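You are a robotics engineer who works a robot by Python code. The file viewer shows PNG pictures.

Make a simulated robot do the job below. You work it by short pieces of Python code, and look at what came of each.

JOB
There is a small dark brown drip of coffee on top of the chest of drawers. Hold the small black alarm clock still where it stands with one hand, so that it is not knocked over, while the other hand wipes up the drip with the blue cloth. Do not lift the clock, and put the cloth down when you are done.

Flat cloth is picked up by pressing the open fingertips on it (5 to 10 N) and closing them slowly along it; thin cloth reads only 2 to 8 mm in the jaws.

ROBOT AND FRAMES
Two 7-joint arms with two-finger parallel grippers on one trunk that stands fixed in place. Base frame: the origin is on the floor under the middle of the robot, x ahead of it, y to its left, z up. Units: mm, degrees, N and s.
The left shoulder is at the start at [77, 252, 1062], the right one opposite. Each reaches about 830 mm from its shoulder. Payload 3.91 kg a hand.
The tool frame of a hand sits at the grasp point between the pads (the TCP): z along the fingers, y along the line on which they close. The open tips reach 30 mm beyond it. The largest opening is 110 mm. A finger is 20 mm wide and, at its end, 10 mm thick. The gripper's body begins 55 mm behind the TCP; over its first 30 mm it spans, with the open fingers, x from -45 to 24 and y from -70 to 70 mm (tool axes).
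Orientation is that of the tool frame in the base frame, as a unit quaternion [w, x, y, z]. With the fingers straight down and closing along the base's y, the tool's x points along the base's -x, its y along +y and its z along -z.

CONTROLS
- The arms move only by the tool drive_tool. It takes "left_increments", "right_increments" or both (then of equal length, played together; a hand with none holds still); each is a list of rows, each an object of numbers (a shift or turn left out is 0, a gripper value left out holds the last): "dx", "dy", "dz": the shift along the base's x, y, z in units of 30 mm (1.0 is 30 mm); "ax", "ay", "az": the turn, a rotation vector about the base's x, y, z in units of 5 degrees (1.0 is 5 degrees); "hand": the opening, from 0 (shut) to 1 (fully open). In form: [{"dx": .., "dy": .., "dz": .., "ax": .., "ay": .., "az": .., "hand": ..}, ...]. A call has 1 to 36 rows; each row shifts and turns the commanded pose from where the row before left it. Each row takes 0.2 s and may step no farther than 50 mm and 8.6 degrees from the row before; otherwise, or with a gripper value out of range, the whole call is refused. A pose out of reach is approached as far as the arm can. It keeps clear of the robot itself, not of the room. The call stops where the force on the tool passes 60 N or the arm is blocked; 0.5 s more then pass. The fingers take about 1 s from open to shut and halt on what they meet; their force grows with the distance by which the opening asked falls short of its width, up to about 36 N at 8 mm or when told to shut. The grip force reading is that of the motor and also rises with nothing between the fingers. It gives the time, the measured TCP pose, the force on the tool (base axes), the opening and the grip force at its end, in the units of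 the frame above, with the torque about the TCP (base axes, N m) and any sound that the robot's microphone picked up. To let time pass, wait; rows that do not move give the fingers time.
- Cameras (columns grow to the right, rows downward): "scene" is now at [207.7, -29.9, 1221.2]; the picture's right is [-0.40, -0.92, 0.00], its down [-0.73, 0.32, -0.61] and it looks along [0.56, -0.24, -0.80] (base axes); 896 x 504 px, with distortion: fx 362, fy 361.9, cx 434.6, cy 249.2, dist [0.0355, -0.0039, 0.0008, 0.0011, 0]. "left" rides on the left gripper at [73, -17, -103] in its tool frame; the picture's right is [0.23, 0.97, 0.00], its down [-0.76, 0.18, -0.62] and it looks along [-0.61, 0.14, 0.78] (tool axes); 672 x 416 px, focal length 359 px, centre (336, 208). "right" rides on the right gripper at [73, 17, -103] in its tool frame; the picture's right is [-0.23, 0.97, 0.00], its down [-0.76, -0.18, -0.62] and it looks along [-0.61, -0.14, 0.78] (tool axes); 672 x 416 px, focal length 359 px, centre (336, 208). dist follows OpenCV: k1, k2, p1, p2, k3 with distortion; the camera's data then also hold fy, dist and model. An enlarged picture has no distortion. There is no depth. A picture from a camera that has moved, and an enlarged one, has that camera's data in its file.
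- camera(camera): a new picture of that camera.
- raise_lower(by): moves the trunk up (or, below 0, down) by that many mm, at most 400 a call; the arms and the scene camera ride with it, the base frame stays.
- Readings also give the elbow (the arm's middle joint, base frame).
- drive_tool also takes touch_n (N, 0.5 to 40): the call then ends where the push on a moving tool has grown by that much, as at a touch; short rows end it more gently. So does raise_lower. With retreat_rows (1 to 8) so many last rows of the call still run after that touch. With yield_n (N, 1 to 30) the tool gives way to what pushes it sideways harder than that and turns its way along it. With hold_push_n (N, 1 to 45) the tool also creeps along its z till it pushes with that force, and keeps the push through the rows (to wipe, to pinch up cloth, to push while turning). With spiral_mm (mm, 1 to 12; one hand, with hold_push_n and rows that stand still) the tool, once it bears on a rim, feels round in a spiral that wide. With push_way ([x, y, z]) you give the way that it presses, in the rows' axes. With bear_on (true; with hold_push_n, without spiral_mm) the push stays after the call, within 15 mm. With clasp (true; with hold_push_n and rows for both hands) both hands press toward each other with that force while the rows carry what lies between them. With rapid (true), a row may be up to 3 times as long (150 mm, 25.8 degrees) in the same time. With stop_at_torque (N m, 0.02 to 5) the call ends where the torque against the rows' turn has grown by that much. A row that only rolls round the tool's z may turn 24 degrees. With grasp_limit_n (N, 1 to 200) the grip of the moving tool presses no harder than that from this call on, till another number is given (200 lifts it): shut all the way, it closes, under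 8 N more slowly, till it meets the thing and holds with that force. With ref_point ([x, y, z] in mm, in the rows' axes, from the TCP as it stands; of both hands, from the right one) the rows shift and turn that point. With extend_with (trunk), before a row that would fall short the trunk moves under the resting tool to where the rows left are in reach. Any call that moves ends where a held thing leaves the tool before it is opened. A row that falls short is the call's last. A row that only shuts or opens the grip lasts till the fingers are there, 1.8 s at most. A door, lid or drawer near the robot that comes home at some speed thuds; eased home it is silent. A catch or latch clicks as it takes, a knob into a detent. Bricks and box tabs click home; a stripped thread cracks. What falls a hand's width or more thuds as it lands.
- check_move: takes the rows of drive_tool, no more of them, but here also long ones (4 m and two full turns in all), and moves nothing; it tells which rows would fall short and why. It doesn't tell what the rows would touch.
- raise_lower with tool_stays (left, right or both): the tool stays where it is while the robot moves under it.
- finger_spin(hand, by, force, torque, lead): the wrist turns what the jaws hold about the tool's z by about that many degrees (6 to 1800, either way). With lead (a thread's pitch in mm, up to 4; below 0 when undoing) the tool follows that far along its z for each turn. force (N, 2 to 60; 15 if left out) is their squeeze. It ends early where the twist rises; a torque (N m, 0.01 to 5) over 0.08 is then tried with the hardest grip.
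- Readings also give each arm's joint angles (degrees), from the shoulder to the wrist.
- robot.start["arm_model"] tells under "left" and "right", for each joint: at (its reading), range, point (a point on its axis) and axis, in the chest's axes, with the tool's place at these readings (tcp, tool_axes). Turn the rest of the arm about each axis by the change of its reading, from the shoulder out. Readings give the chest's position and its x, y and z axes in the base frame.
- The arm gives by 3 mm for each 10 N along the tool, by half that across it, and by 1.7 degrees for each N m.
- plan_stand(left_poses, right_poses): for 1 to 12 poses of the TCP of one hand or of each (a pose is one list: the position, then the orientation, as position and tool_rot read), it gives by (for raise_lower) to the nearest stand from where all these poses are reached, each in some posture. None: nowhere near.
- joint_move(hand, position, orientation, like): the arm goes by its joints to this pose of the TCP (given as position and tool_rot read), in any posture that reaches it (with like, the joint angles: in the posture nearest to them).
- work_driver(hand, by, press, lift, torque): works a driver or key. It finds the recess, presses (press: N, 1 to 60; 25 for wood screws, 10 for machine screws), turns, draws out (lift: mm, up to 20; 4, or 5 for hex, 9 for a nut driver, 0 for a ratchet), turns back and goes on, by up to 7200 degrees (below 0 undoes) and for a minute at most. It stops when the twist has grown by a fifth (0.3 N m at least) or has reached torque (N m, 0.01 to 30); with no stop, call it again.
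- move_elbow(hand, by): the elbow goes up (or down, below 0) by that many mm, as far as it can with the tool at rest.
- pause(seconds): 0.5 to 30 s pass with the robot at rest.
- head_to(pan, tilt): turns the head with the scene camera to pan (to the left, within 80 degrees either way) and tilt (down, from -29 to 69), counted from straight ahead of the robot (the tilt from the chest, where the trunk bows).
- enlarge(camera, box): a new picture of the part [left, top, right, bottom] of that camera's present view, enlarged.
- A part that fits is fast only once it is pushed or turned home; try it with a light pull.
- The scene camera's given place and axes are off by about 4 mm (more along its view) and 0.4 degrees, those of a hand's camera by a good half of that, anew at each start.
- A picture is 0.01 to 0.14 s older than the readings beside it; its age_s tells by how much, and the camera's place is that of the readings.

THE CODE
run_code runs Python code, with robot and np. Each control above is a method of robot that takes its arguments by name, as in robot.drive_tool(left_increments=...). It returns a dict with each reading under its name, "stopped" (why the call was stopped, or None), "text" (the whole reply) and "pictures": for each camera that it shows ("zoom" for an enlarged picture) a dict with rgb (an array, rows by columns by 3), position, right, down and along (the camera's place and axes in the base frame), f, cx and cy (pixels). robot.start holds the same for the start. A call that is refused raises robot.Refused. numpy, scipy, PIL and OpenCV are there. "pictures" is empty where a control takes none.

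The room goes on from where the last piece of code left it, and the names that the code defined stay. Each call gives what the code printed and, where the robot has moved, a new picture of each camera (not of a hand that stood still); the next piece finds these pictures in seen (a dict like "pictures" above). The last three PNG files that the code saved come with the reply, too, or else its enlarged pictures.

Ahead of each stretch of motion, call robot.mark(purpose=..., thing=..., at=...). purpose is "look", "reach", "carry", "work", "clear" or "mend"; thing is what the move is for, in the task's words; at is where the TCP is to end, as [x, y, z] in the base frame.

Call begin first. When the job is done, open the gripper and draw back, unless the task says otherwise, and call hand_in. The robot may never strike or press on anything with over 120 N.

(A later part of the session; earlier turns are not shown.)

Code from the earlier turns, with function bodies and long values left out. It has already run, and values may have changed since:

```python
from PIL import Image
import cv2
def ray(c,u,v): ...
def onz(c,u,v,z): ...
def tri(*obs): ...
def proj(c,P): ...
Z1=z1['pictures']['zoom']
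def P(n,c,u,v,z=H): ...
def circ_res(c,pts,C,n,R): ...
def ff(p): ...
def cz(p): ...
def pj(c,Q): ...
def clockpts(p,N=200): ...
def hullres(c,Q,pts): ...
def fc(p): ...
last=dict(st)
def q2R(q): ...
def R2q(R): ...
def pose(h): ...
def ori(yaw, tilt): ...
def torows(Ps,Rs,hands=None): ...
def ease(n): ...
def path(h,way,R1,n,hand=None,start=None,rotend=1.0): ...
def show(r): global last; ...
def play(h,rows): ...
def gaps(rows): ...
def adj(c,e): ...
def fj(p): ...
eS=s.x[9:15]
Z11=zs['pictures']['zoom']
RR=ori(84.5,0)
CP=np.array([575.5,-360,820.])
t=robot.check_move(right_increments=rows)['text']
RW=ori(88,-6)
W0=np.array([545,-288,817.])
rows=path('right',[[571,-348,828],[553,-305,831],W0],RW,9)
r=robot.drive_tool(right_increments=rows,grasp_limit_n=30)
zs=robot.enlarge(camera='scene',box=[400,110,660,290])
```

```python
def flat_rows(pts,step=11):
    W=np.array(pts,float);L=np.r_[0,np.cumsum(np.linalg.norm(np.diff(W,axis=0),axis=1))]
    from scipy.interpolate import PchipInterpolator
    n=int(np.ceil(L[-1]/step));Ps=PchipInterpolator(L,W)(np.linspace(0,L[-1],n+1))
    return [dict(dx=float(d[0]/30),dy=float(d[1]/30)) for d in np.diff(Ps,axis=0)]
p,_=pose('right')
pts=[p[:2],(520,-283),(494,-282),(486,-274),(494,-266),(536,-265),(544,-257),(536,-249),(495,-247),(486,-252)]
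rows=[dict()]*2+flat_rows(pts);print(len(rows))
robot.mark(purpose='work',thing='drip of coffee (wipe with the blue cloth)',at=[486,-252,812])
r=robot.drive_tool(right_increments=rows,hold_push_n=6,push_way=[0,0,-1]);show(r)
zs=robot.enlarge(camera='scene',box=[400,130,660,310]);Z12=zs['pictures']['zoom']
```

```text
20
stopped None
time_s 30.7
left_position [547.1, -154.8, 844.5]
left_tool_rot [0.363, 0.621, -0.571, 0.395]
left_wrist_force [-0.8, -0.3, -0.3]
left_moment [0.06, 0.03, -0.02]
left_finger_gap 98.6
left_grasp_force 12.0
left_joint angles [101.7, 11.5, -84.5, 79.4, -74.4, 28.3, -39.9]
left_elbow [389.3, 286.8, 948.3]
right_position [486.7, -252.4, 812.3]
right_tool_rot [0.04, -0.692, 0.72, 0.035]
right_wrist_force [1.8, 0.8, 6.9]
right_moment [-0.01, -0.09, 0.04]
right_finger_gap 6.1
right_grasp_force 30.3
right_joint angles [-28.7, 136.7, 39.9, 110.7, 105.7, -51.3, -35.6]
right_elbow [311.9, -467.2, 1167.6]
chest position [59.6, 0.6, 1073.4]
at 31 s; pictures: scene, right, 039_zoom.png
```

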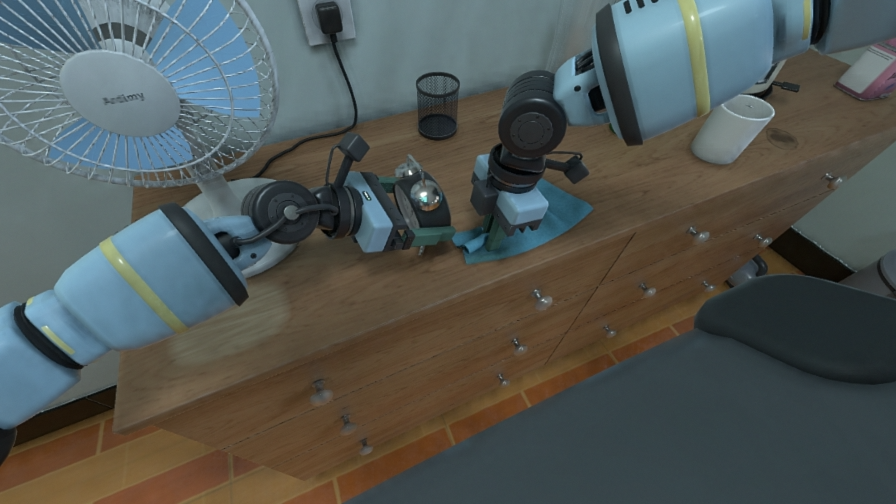

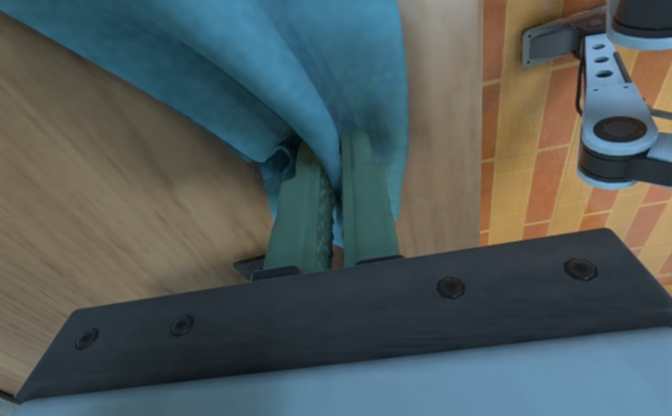

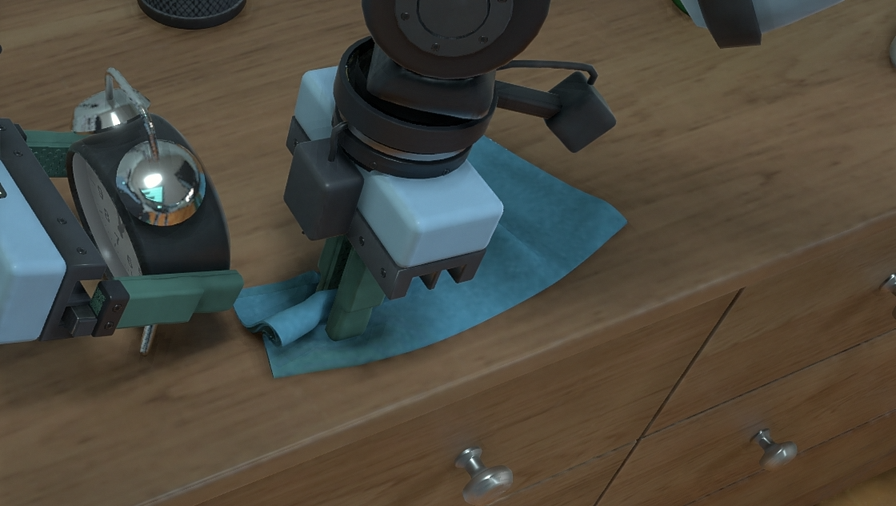

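```python
E0=np.array([574,-364,815.])
rows=path('right',[[497,-264,830],[535,-312,842],[566,-354,830],E0],RR,12)
robot.mark(purpose='carry',thing='blue cloth',at=E0.tolist())
r=robot.drive_tool(right_increments=rows);show(r)
zs=robot.enlarge(camera='scene',box=[400,110,660,290]);Z12=zs['pictures']['zoom']
zs=robot.enlarge(camera='scene',box=[440,195,540,275]);Z13=zs['pictures']['zoom']
```

```text
stopped None
time_s 33.6
left_position [547.3, -154.8, 844.6]
left_tool_rot [0.363, 0.621, -0.571, 0.395]
left_wrist_force [0.9, 0.0, 0.0]
left_moment [0.05, 0.02, 0.0]
left_finger_gap 98.6
left_grasp_force 12.6
left_joint angles [101.7, 11.5, -84.5, 79.4, -74.4, 28.4, -40.0]
left_elbow [389.3, 286.8, 948.3]
right_position [573.4, -364.5, 812.8]
right_tool_rot [-0.003, -0.675, 0.738, 0.006]
right_wrist_force [-1.5, 0.2, 2.7]
right_moment [0.04, 0.01, -0.01]
right_finger_gap 6.1
right_grasp_force 31.1
right_joint angles [-34.4, 136.2, 40.8, 84.7, 112.9, -61.3, -57.3]
right_elbow [317.8, -466.4, 1142.6]
chest position [59.5, 0.5, 1073.4]
at 34 s; pictures: scene, right, 042_zoom.png, 043_zoom.png
```

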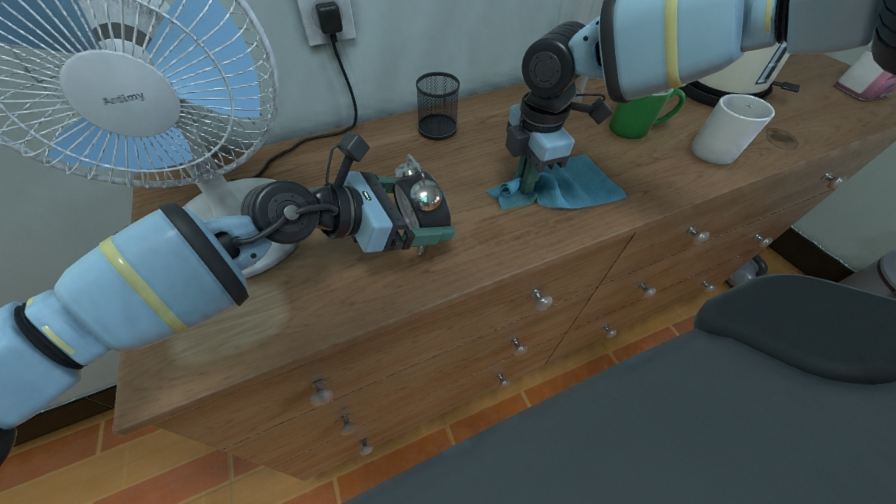

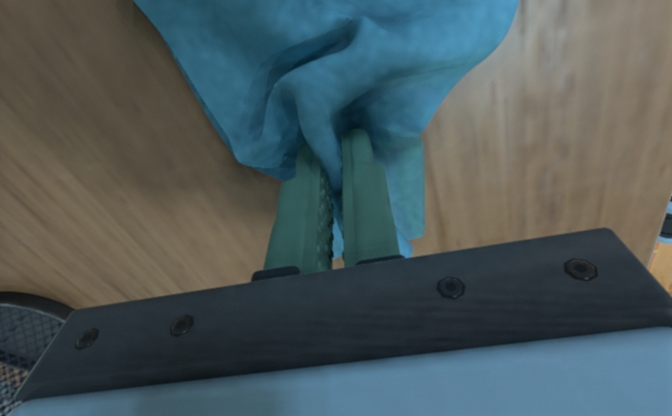

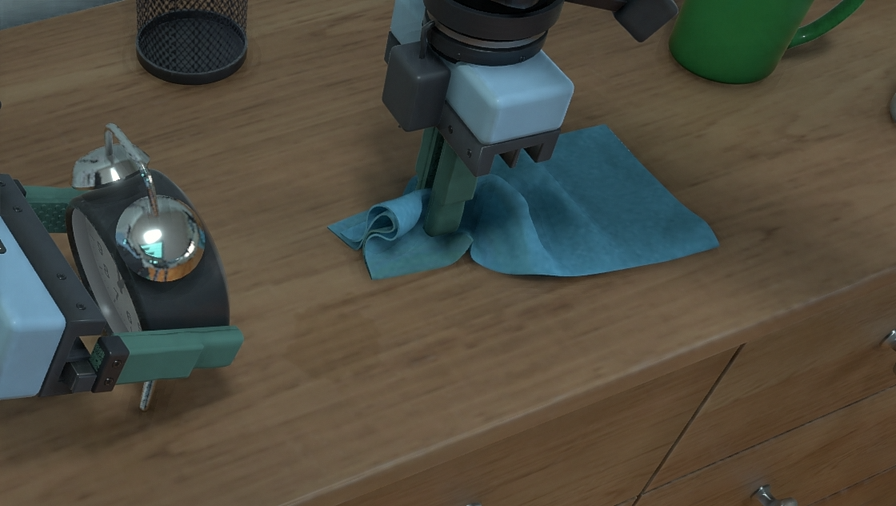

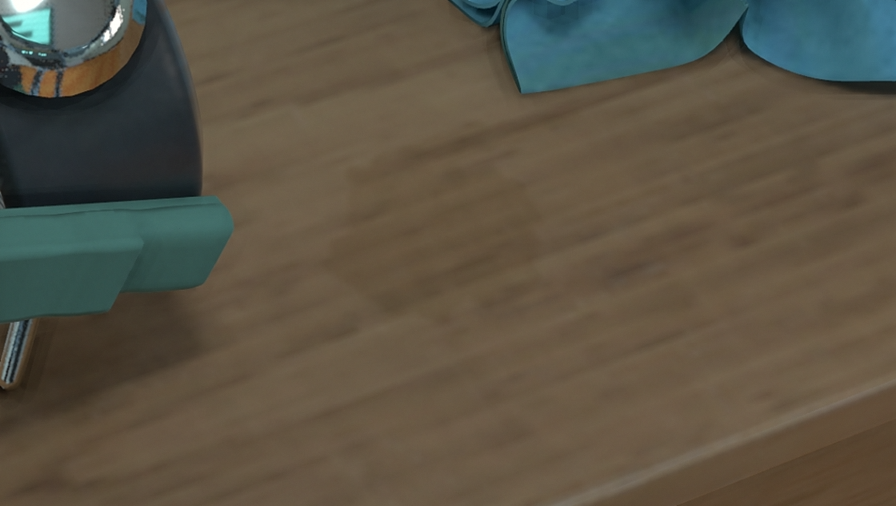

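```python
def ortho(c,xr=(450,600),yr=(-340,-190),res=5,z=780):
    xs_=np.arange(xr[1],xr[0],-1/res);ys_=np.arange(yr[1],yr[0],-1/res)
    Y,X=np.meshgrid(ys_,xs_);Q=np.c_[X.ravel(),Y.ravel(),np.full(X.size,z)]
    uv=pj(c,Q).astype(np.float32).reshape(*X.shape,2)
    return cv2.remap(c['rgb'],uv[...,0],uv[...,1],cv2.INTER_LINEAR).astype(float)
A=ortho(adj(Z11,eS));B=ortho(adj(Z13,eS))
def cmp(A,B,name):
    g=lambda I:cv2.GaussianBlur(I,(0,0),4)
    ratio=(g(B)+1)/(g(A)+1);m=np.median(ratio[500:620,400:600],axis=(0,1));ratio/=m
    D=np.clip(128+(ratio-1)*900,0,255)
    mu=np.median(B[300:600,300:600],axis=(0,1));E=np.clip((B/mu-1)*600+128,0,255)
    Image.fromarray(np.hstack([A*1.5,E,D]).clip(0,255).astype(np.uint8)).save(name)
cmp(A,B,'z1.png')
```

```text
at 34 s; pictures: none, as the robot has not moved
```

View /workdir/runs/start0/z1.png

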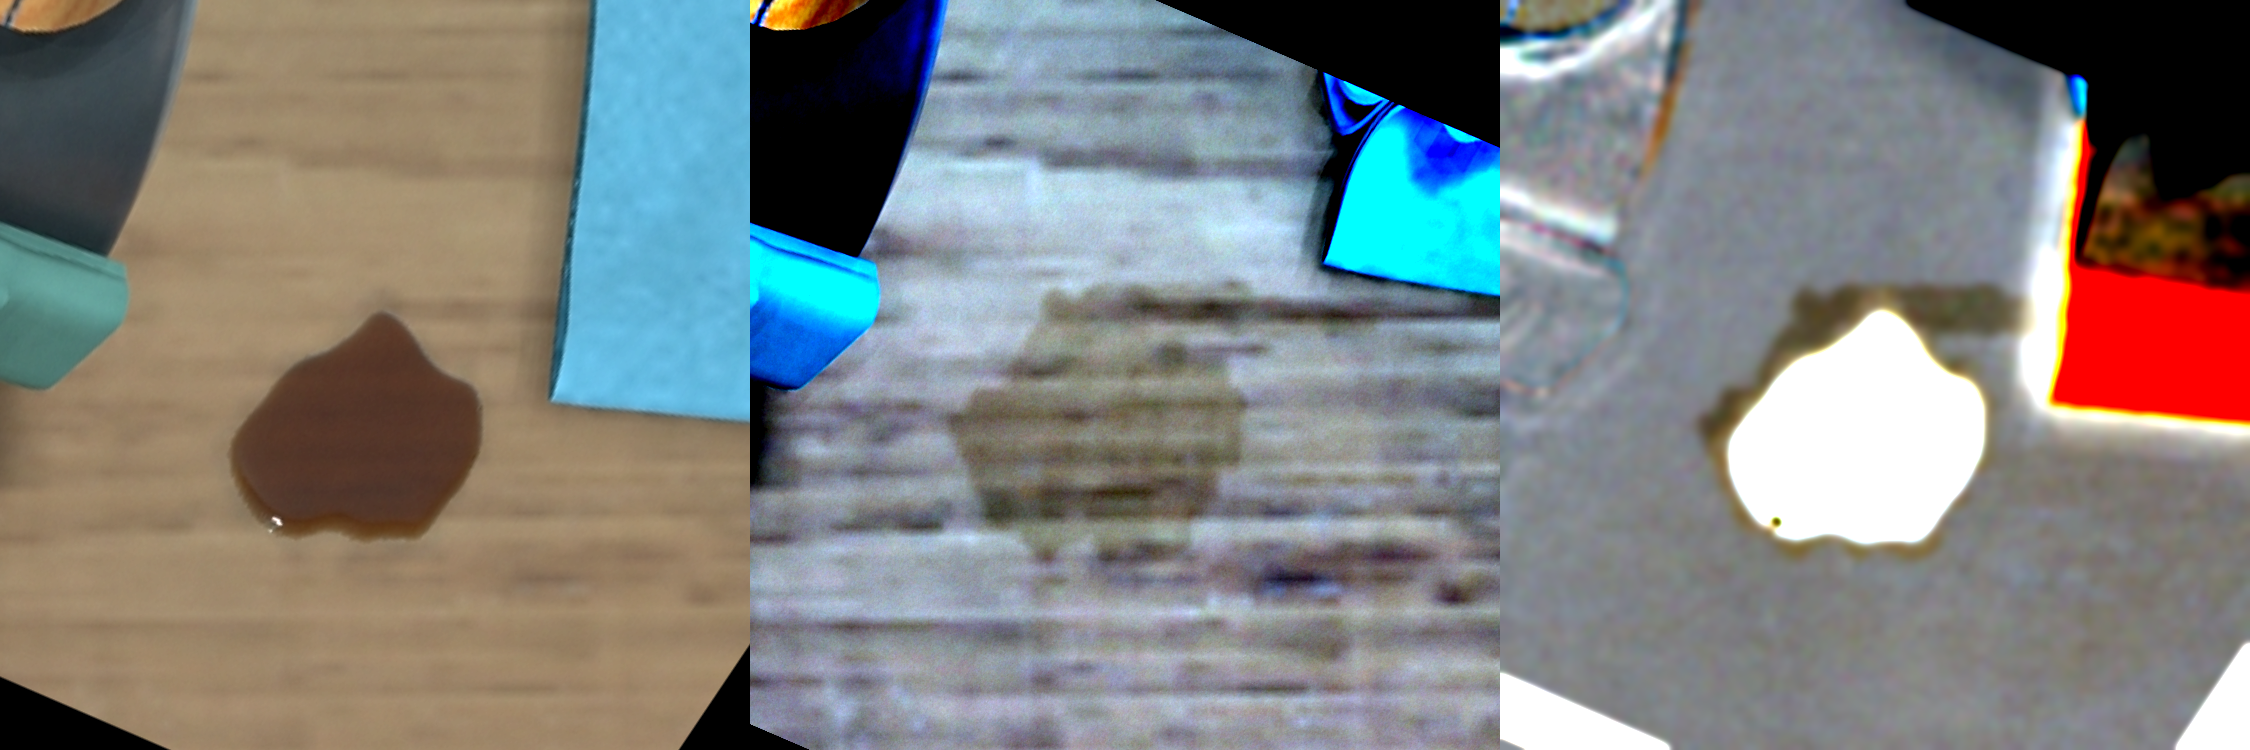

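```python
def tint(I):
    g=cv2.GaussianBlur(I,(0,0),6);t=np.log((g[...,2]+1)/(g[...,0]+1));return t-np.median(t[580:680,250:600])
def rep(I):
    t=tint(I);l=np.log(I[...,1]+1)
    return dict(centre=round(t[400:480,280:440].mean(),3),strip=round(t[295:325,400:500].mean(),3),clean=round(t[200:260,280:500].mean(),3),lum=round(l[400:480,280:440].mean()-l[580:680,250:600].mean(),3))
print('before',rep(A));print('after',rep(B))
r=robot.pause(seconds=6);last={**last,**r}
Z14=robot.enlarge(camera='scene',box=[440,195,540,275])['pictures']['zoom'];C=ortho(adj(Z14,eS));print('later',rep(C))
v=np.hstack([np.clip(200+tint(I)*2000,0,255) for I in (B,C)]).astype(np.uint8)
Image.fromarray(v).save('tint1.png')
```

```text
before {'centre': np.float64(-0.292), 'strip': np.float64(0.01), 'clean': np.float64(0.031), 'lum': np.float64(-0.892)}
after {'centre': np.float64(-0.048), 'strip': np.float64(-0.027), 'clean': np.float64(0.049), 'lum': np.float64(-0.055)}
later {'centre': np.float64(-0.032), 'strip': np.float64(-0.011), 'clean': np.float64(0.049), 'lum': np.float64(-0.031)}
at 40 s; pictures: scene, tint1.png
```

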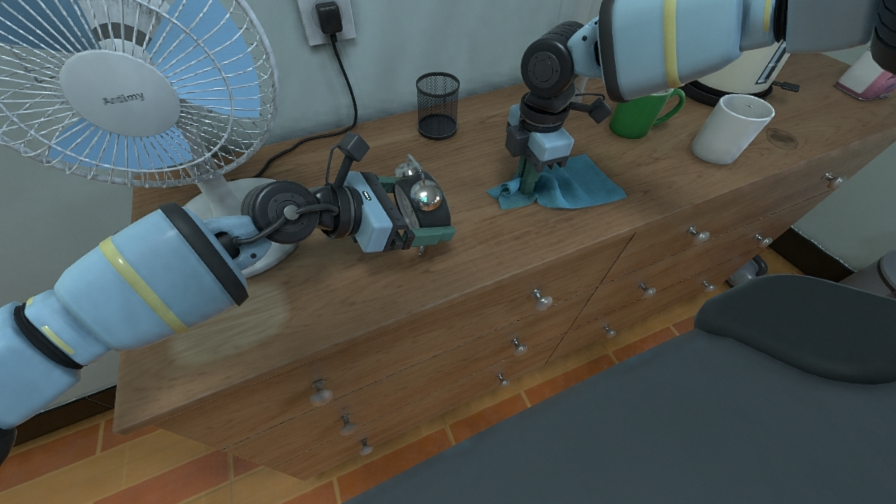

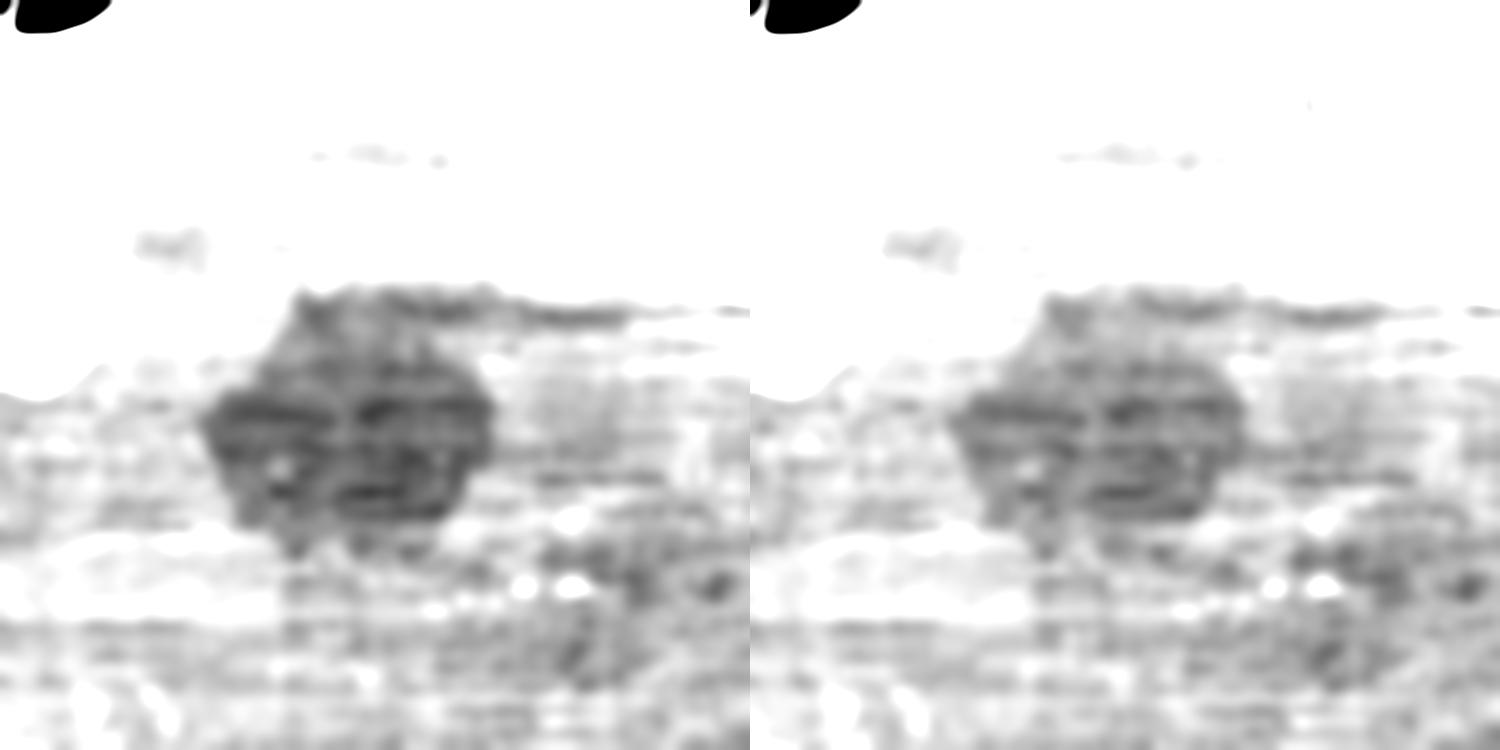

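```python
r=robot.pause(seconds=12);last={**last,**r}
Z15=robot.enlarge(camera='scene',box=[440,195,540,275])['pictures']['zoom'];D_=ortho(adj(Z15,eS));print('later',rep(D_))
Image.fromarray(Z15['rgb']).save('spot.png')
v=np.hstack([np.clip(160+tint(I)*2000,0,255) for I in (B,D_)]).astype(np.uint8)
Image.fromarray(v).save('tint2.png')
```

```text
later {'centre': np.float64(-0.005), 'strip': np.float64(0.014), 'clean': np.float64(0.049), 'lum': np.float64(0.001)}
at 52 s; pictures: scene, spot.png, tint2.png
```

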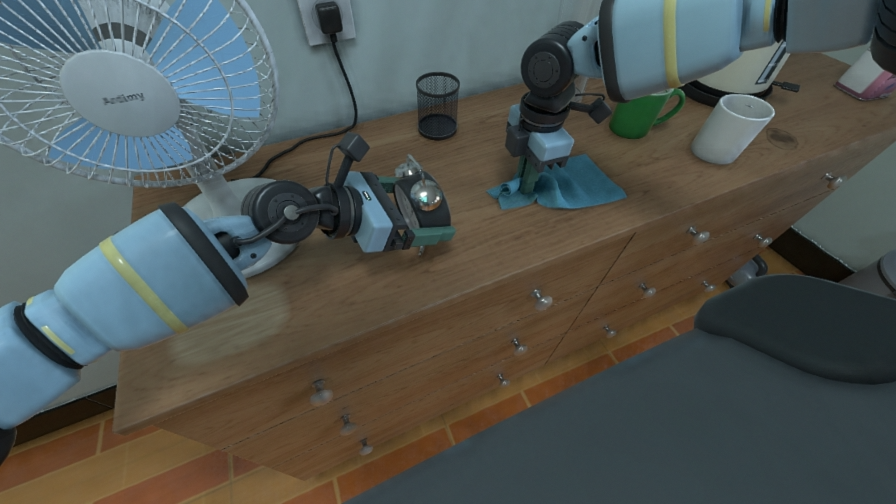

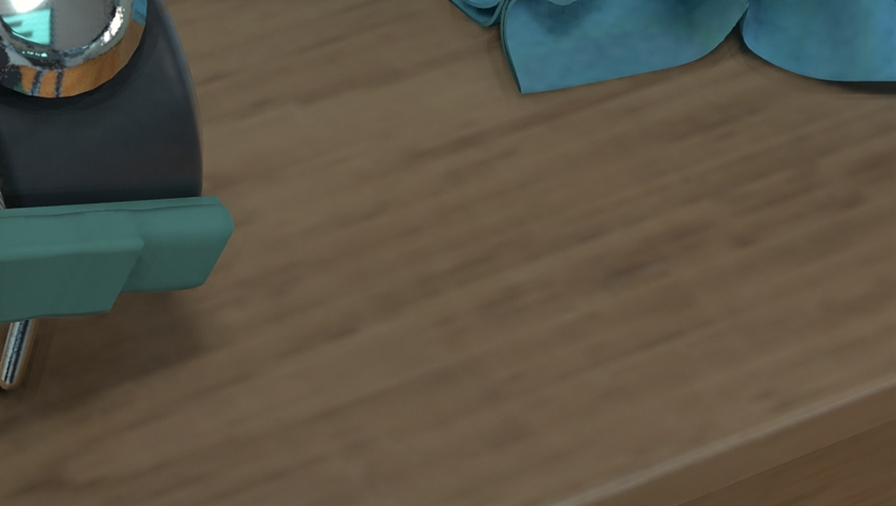

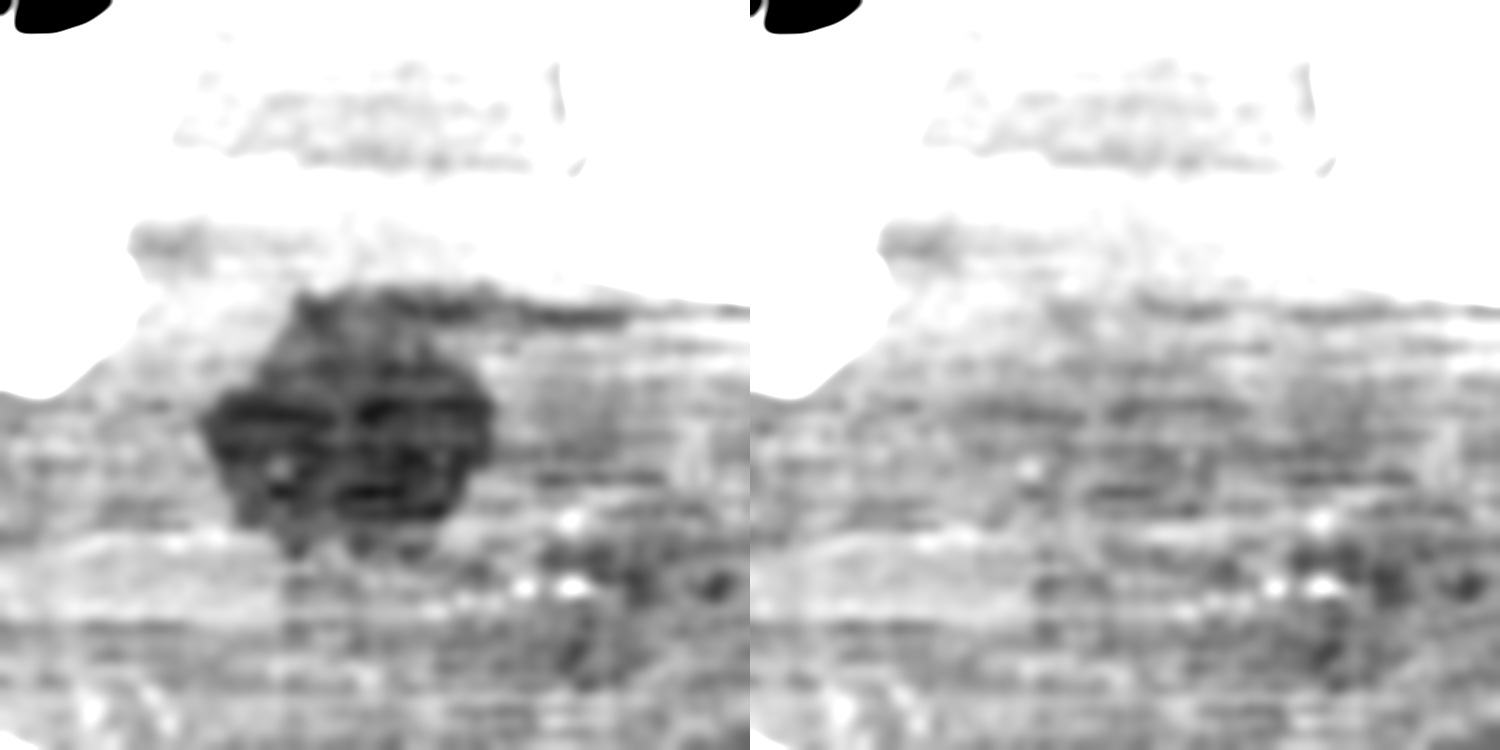

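```python
p,_=pose('right');UP=np.array([535,-385,945.])
rows=[dict(dz=1/30,hand=0.25),dict(dz=2/30,hand=0.45),dict(dz=4/30,hand=0.55)]
rr=path('right',[[573,-365,865],UP],RR,8,start=(p+[0,0,7],pose('right')[1]))
for q,h in zip(rr,np.linspace(0.6,1,8)): q['hand']=float(h)
robot.mark(purpose='clear',thing='blue cloth',at=UP.tolist())
r=robot.drive_tool(right_increments=rows+rr);show(r)
```

```text
stopped None
time_s 54.3
left_position [547.3, -154.8, 844.6]
left_tool_rot [0.363, 0.621, -0.571, 0.395]
left_wrist_force [-0.4, 0.8, 0.4]
left_moment [0.08, -0.02, -0.01]
left_finger_gap 98.6
left_grasp_force 12.1
left_joint angles [101.7, 11.5, -84.5, 79.4, -74.5, 28.3, -39.9]
left_elbow [387.9, 291.0, 945.8]
right_position [534.0, -386.5, 946.1]
right_tool_rot [0.002, -0.674, 0.739, 0.001]
right_wrist_force [-0.3, 0.3, 0.3]
right_moment [-0.02, -0.02, -0.02]
right_finger_gap 109.6
right_grasp_force 0.1
right_joint angles [-15.2, 128.0, 40.9, 93.6, 114.6, -76.4, -57.1]
right_elbow [254.7, -500.9, 1195.3]
chest position [59.8, 0.4, 1073.3]
at 54 s; pictures: scene, right
```

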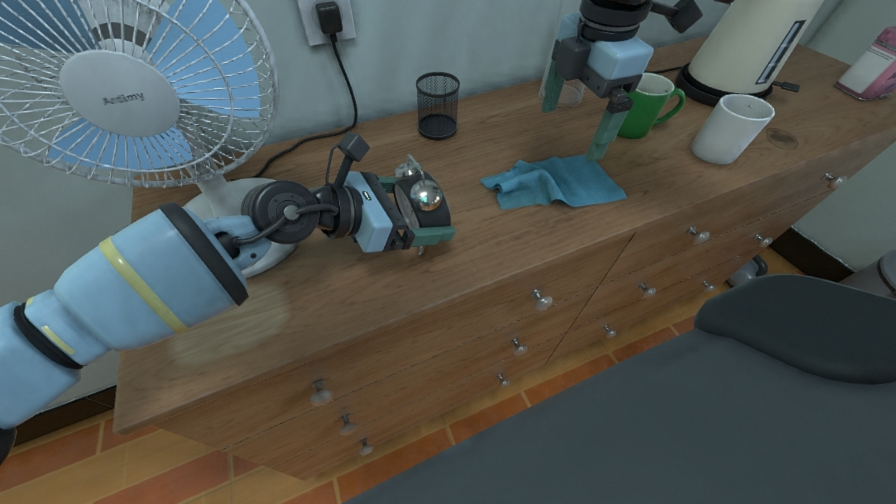

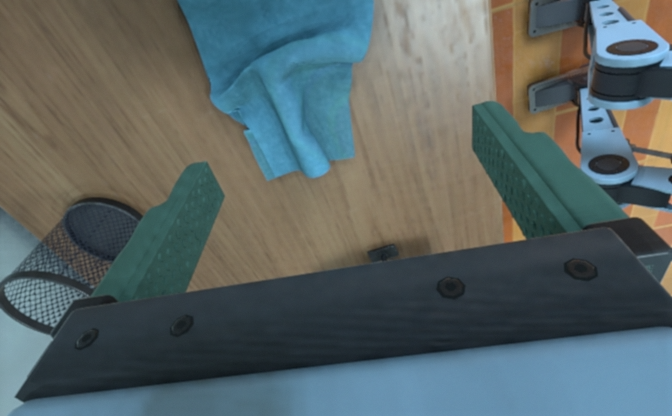

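```python
p,R=pose('left');zt=R.as_matrix()[:,2]
END=np.array([470,5,900.])
rr=path('left',[p-zt*30,p-zt*60,p-zt*80+[-6,0,0],[505,-38,887],END],None,14)
pl=play('left',rr);print([q.round().tolist() for q,_ in pl],[g[0] for g in gaps(rr)])
assert all(abs(R.inv().apply(q-p)[1])<1.5 for q,_ in pl if q[1]<-100)
robot.mark(purpose='clear',thing='alarm clock',at=END.tolist())
r=robot.drive_tool(left_increments=[dict(hand=1.0),dict()]+rr);show(r)
Z16=robot.enlarge(camera='scene',box=[370,140,530,270])['pictures']['zoom']
Image.fromarray(np.vstack([Z1['rgb'],Z16['rgb']])).save('final.png')
```

```text
[[547.0, -147.0, 848.0], [546.0, -138.0, 853.0], [545.0, -126.0, 858.0], [544.0, -113.0, 864.0], [542.0, -98.0, 871.0], [536.0, -84.0, 878.0], [528.0, -70.0, 882.0], [518.0, -56.0, 885.0], [508.0, -42.0, 886.0], [499.0, -30.0, 889.0], [490.0, -19.0, 892.0], [482.0, -9.0, 895.0], [475.0, -1.0, 898.0], [470.0, 5.0, 900.0]] [46, 46, 46, 38, 29, 29, 31, 37, 48, 55, 64, 72, 77, 81]
stopped None
time_s 58.1
left_position [468.4, 6.0, 900.2]
left_tool_rot [0.362, 0.622, -0.571, 0.395]
left_wrist_force [0.5, -0.4, -0.4]
left_moment [0.0, -0.01, 0.01]
left_finger_gap 109.9
left_grasp_force 0.1
left_joint angles [105.2, 43.3, -84.2, 115.2, -76.6, 28.3, -30.2]
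left_elbow [330.1, 459.3, 988.5]
right_position [534.0, -384.6, 946.2]
right_tool_rot [0.001, -0.674, 0.739, 0.002]
right_wrist_force [-0.6, -0.5, -0.5]
right_moment [0.01, -0.02, -0.02]
right_finger_gap 109.6
right_grasp_force 0.0
right_joint angles [-15.4, 128.1, 40.9, 93.7, 114.6, -76.3, -57.0]
right_elbow [255.3, -500.8, 1193.0]
chest position [59.8, 0.8, 1073.3]
at 58 s; pictures: scene, left, final.png
```

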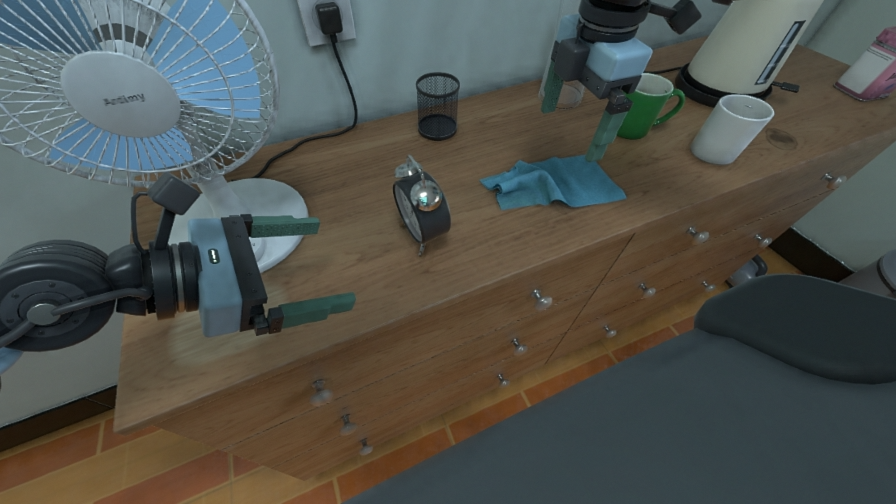

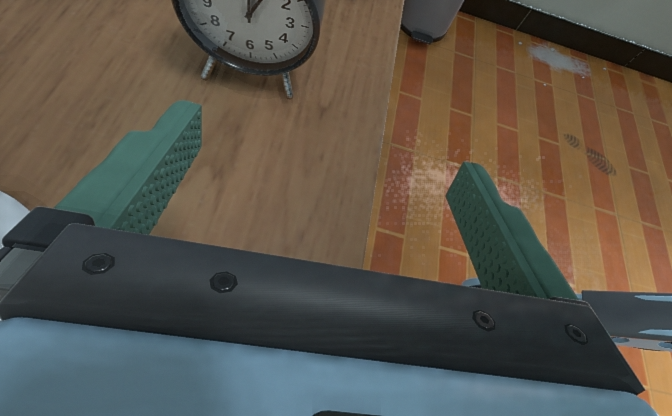

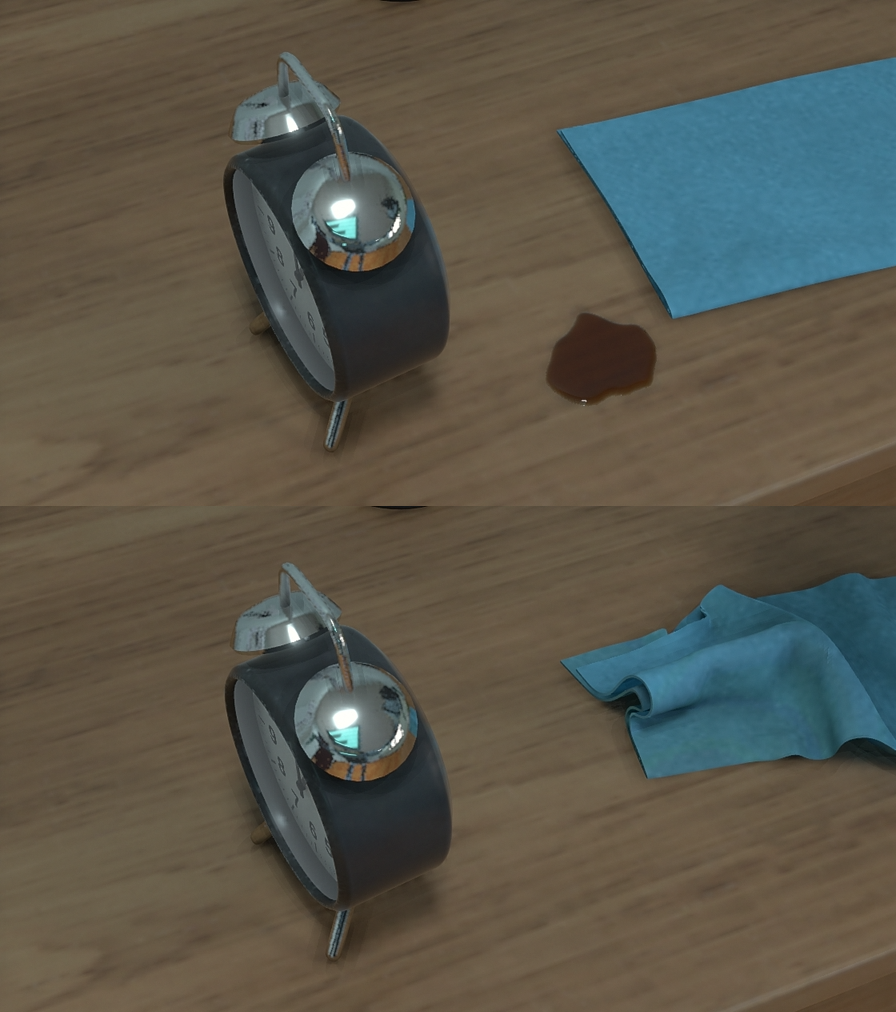

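Request:
hand_in()

```text
Handed in.
```

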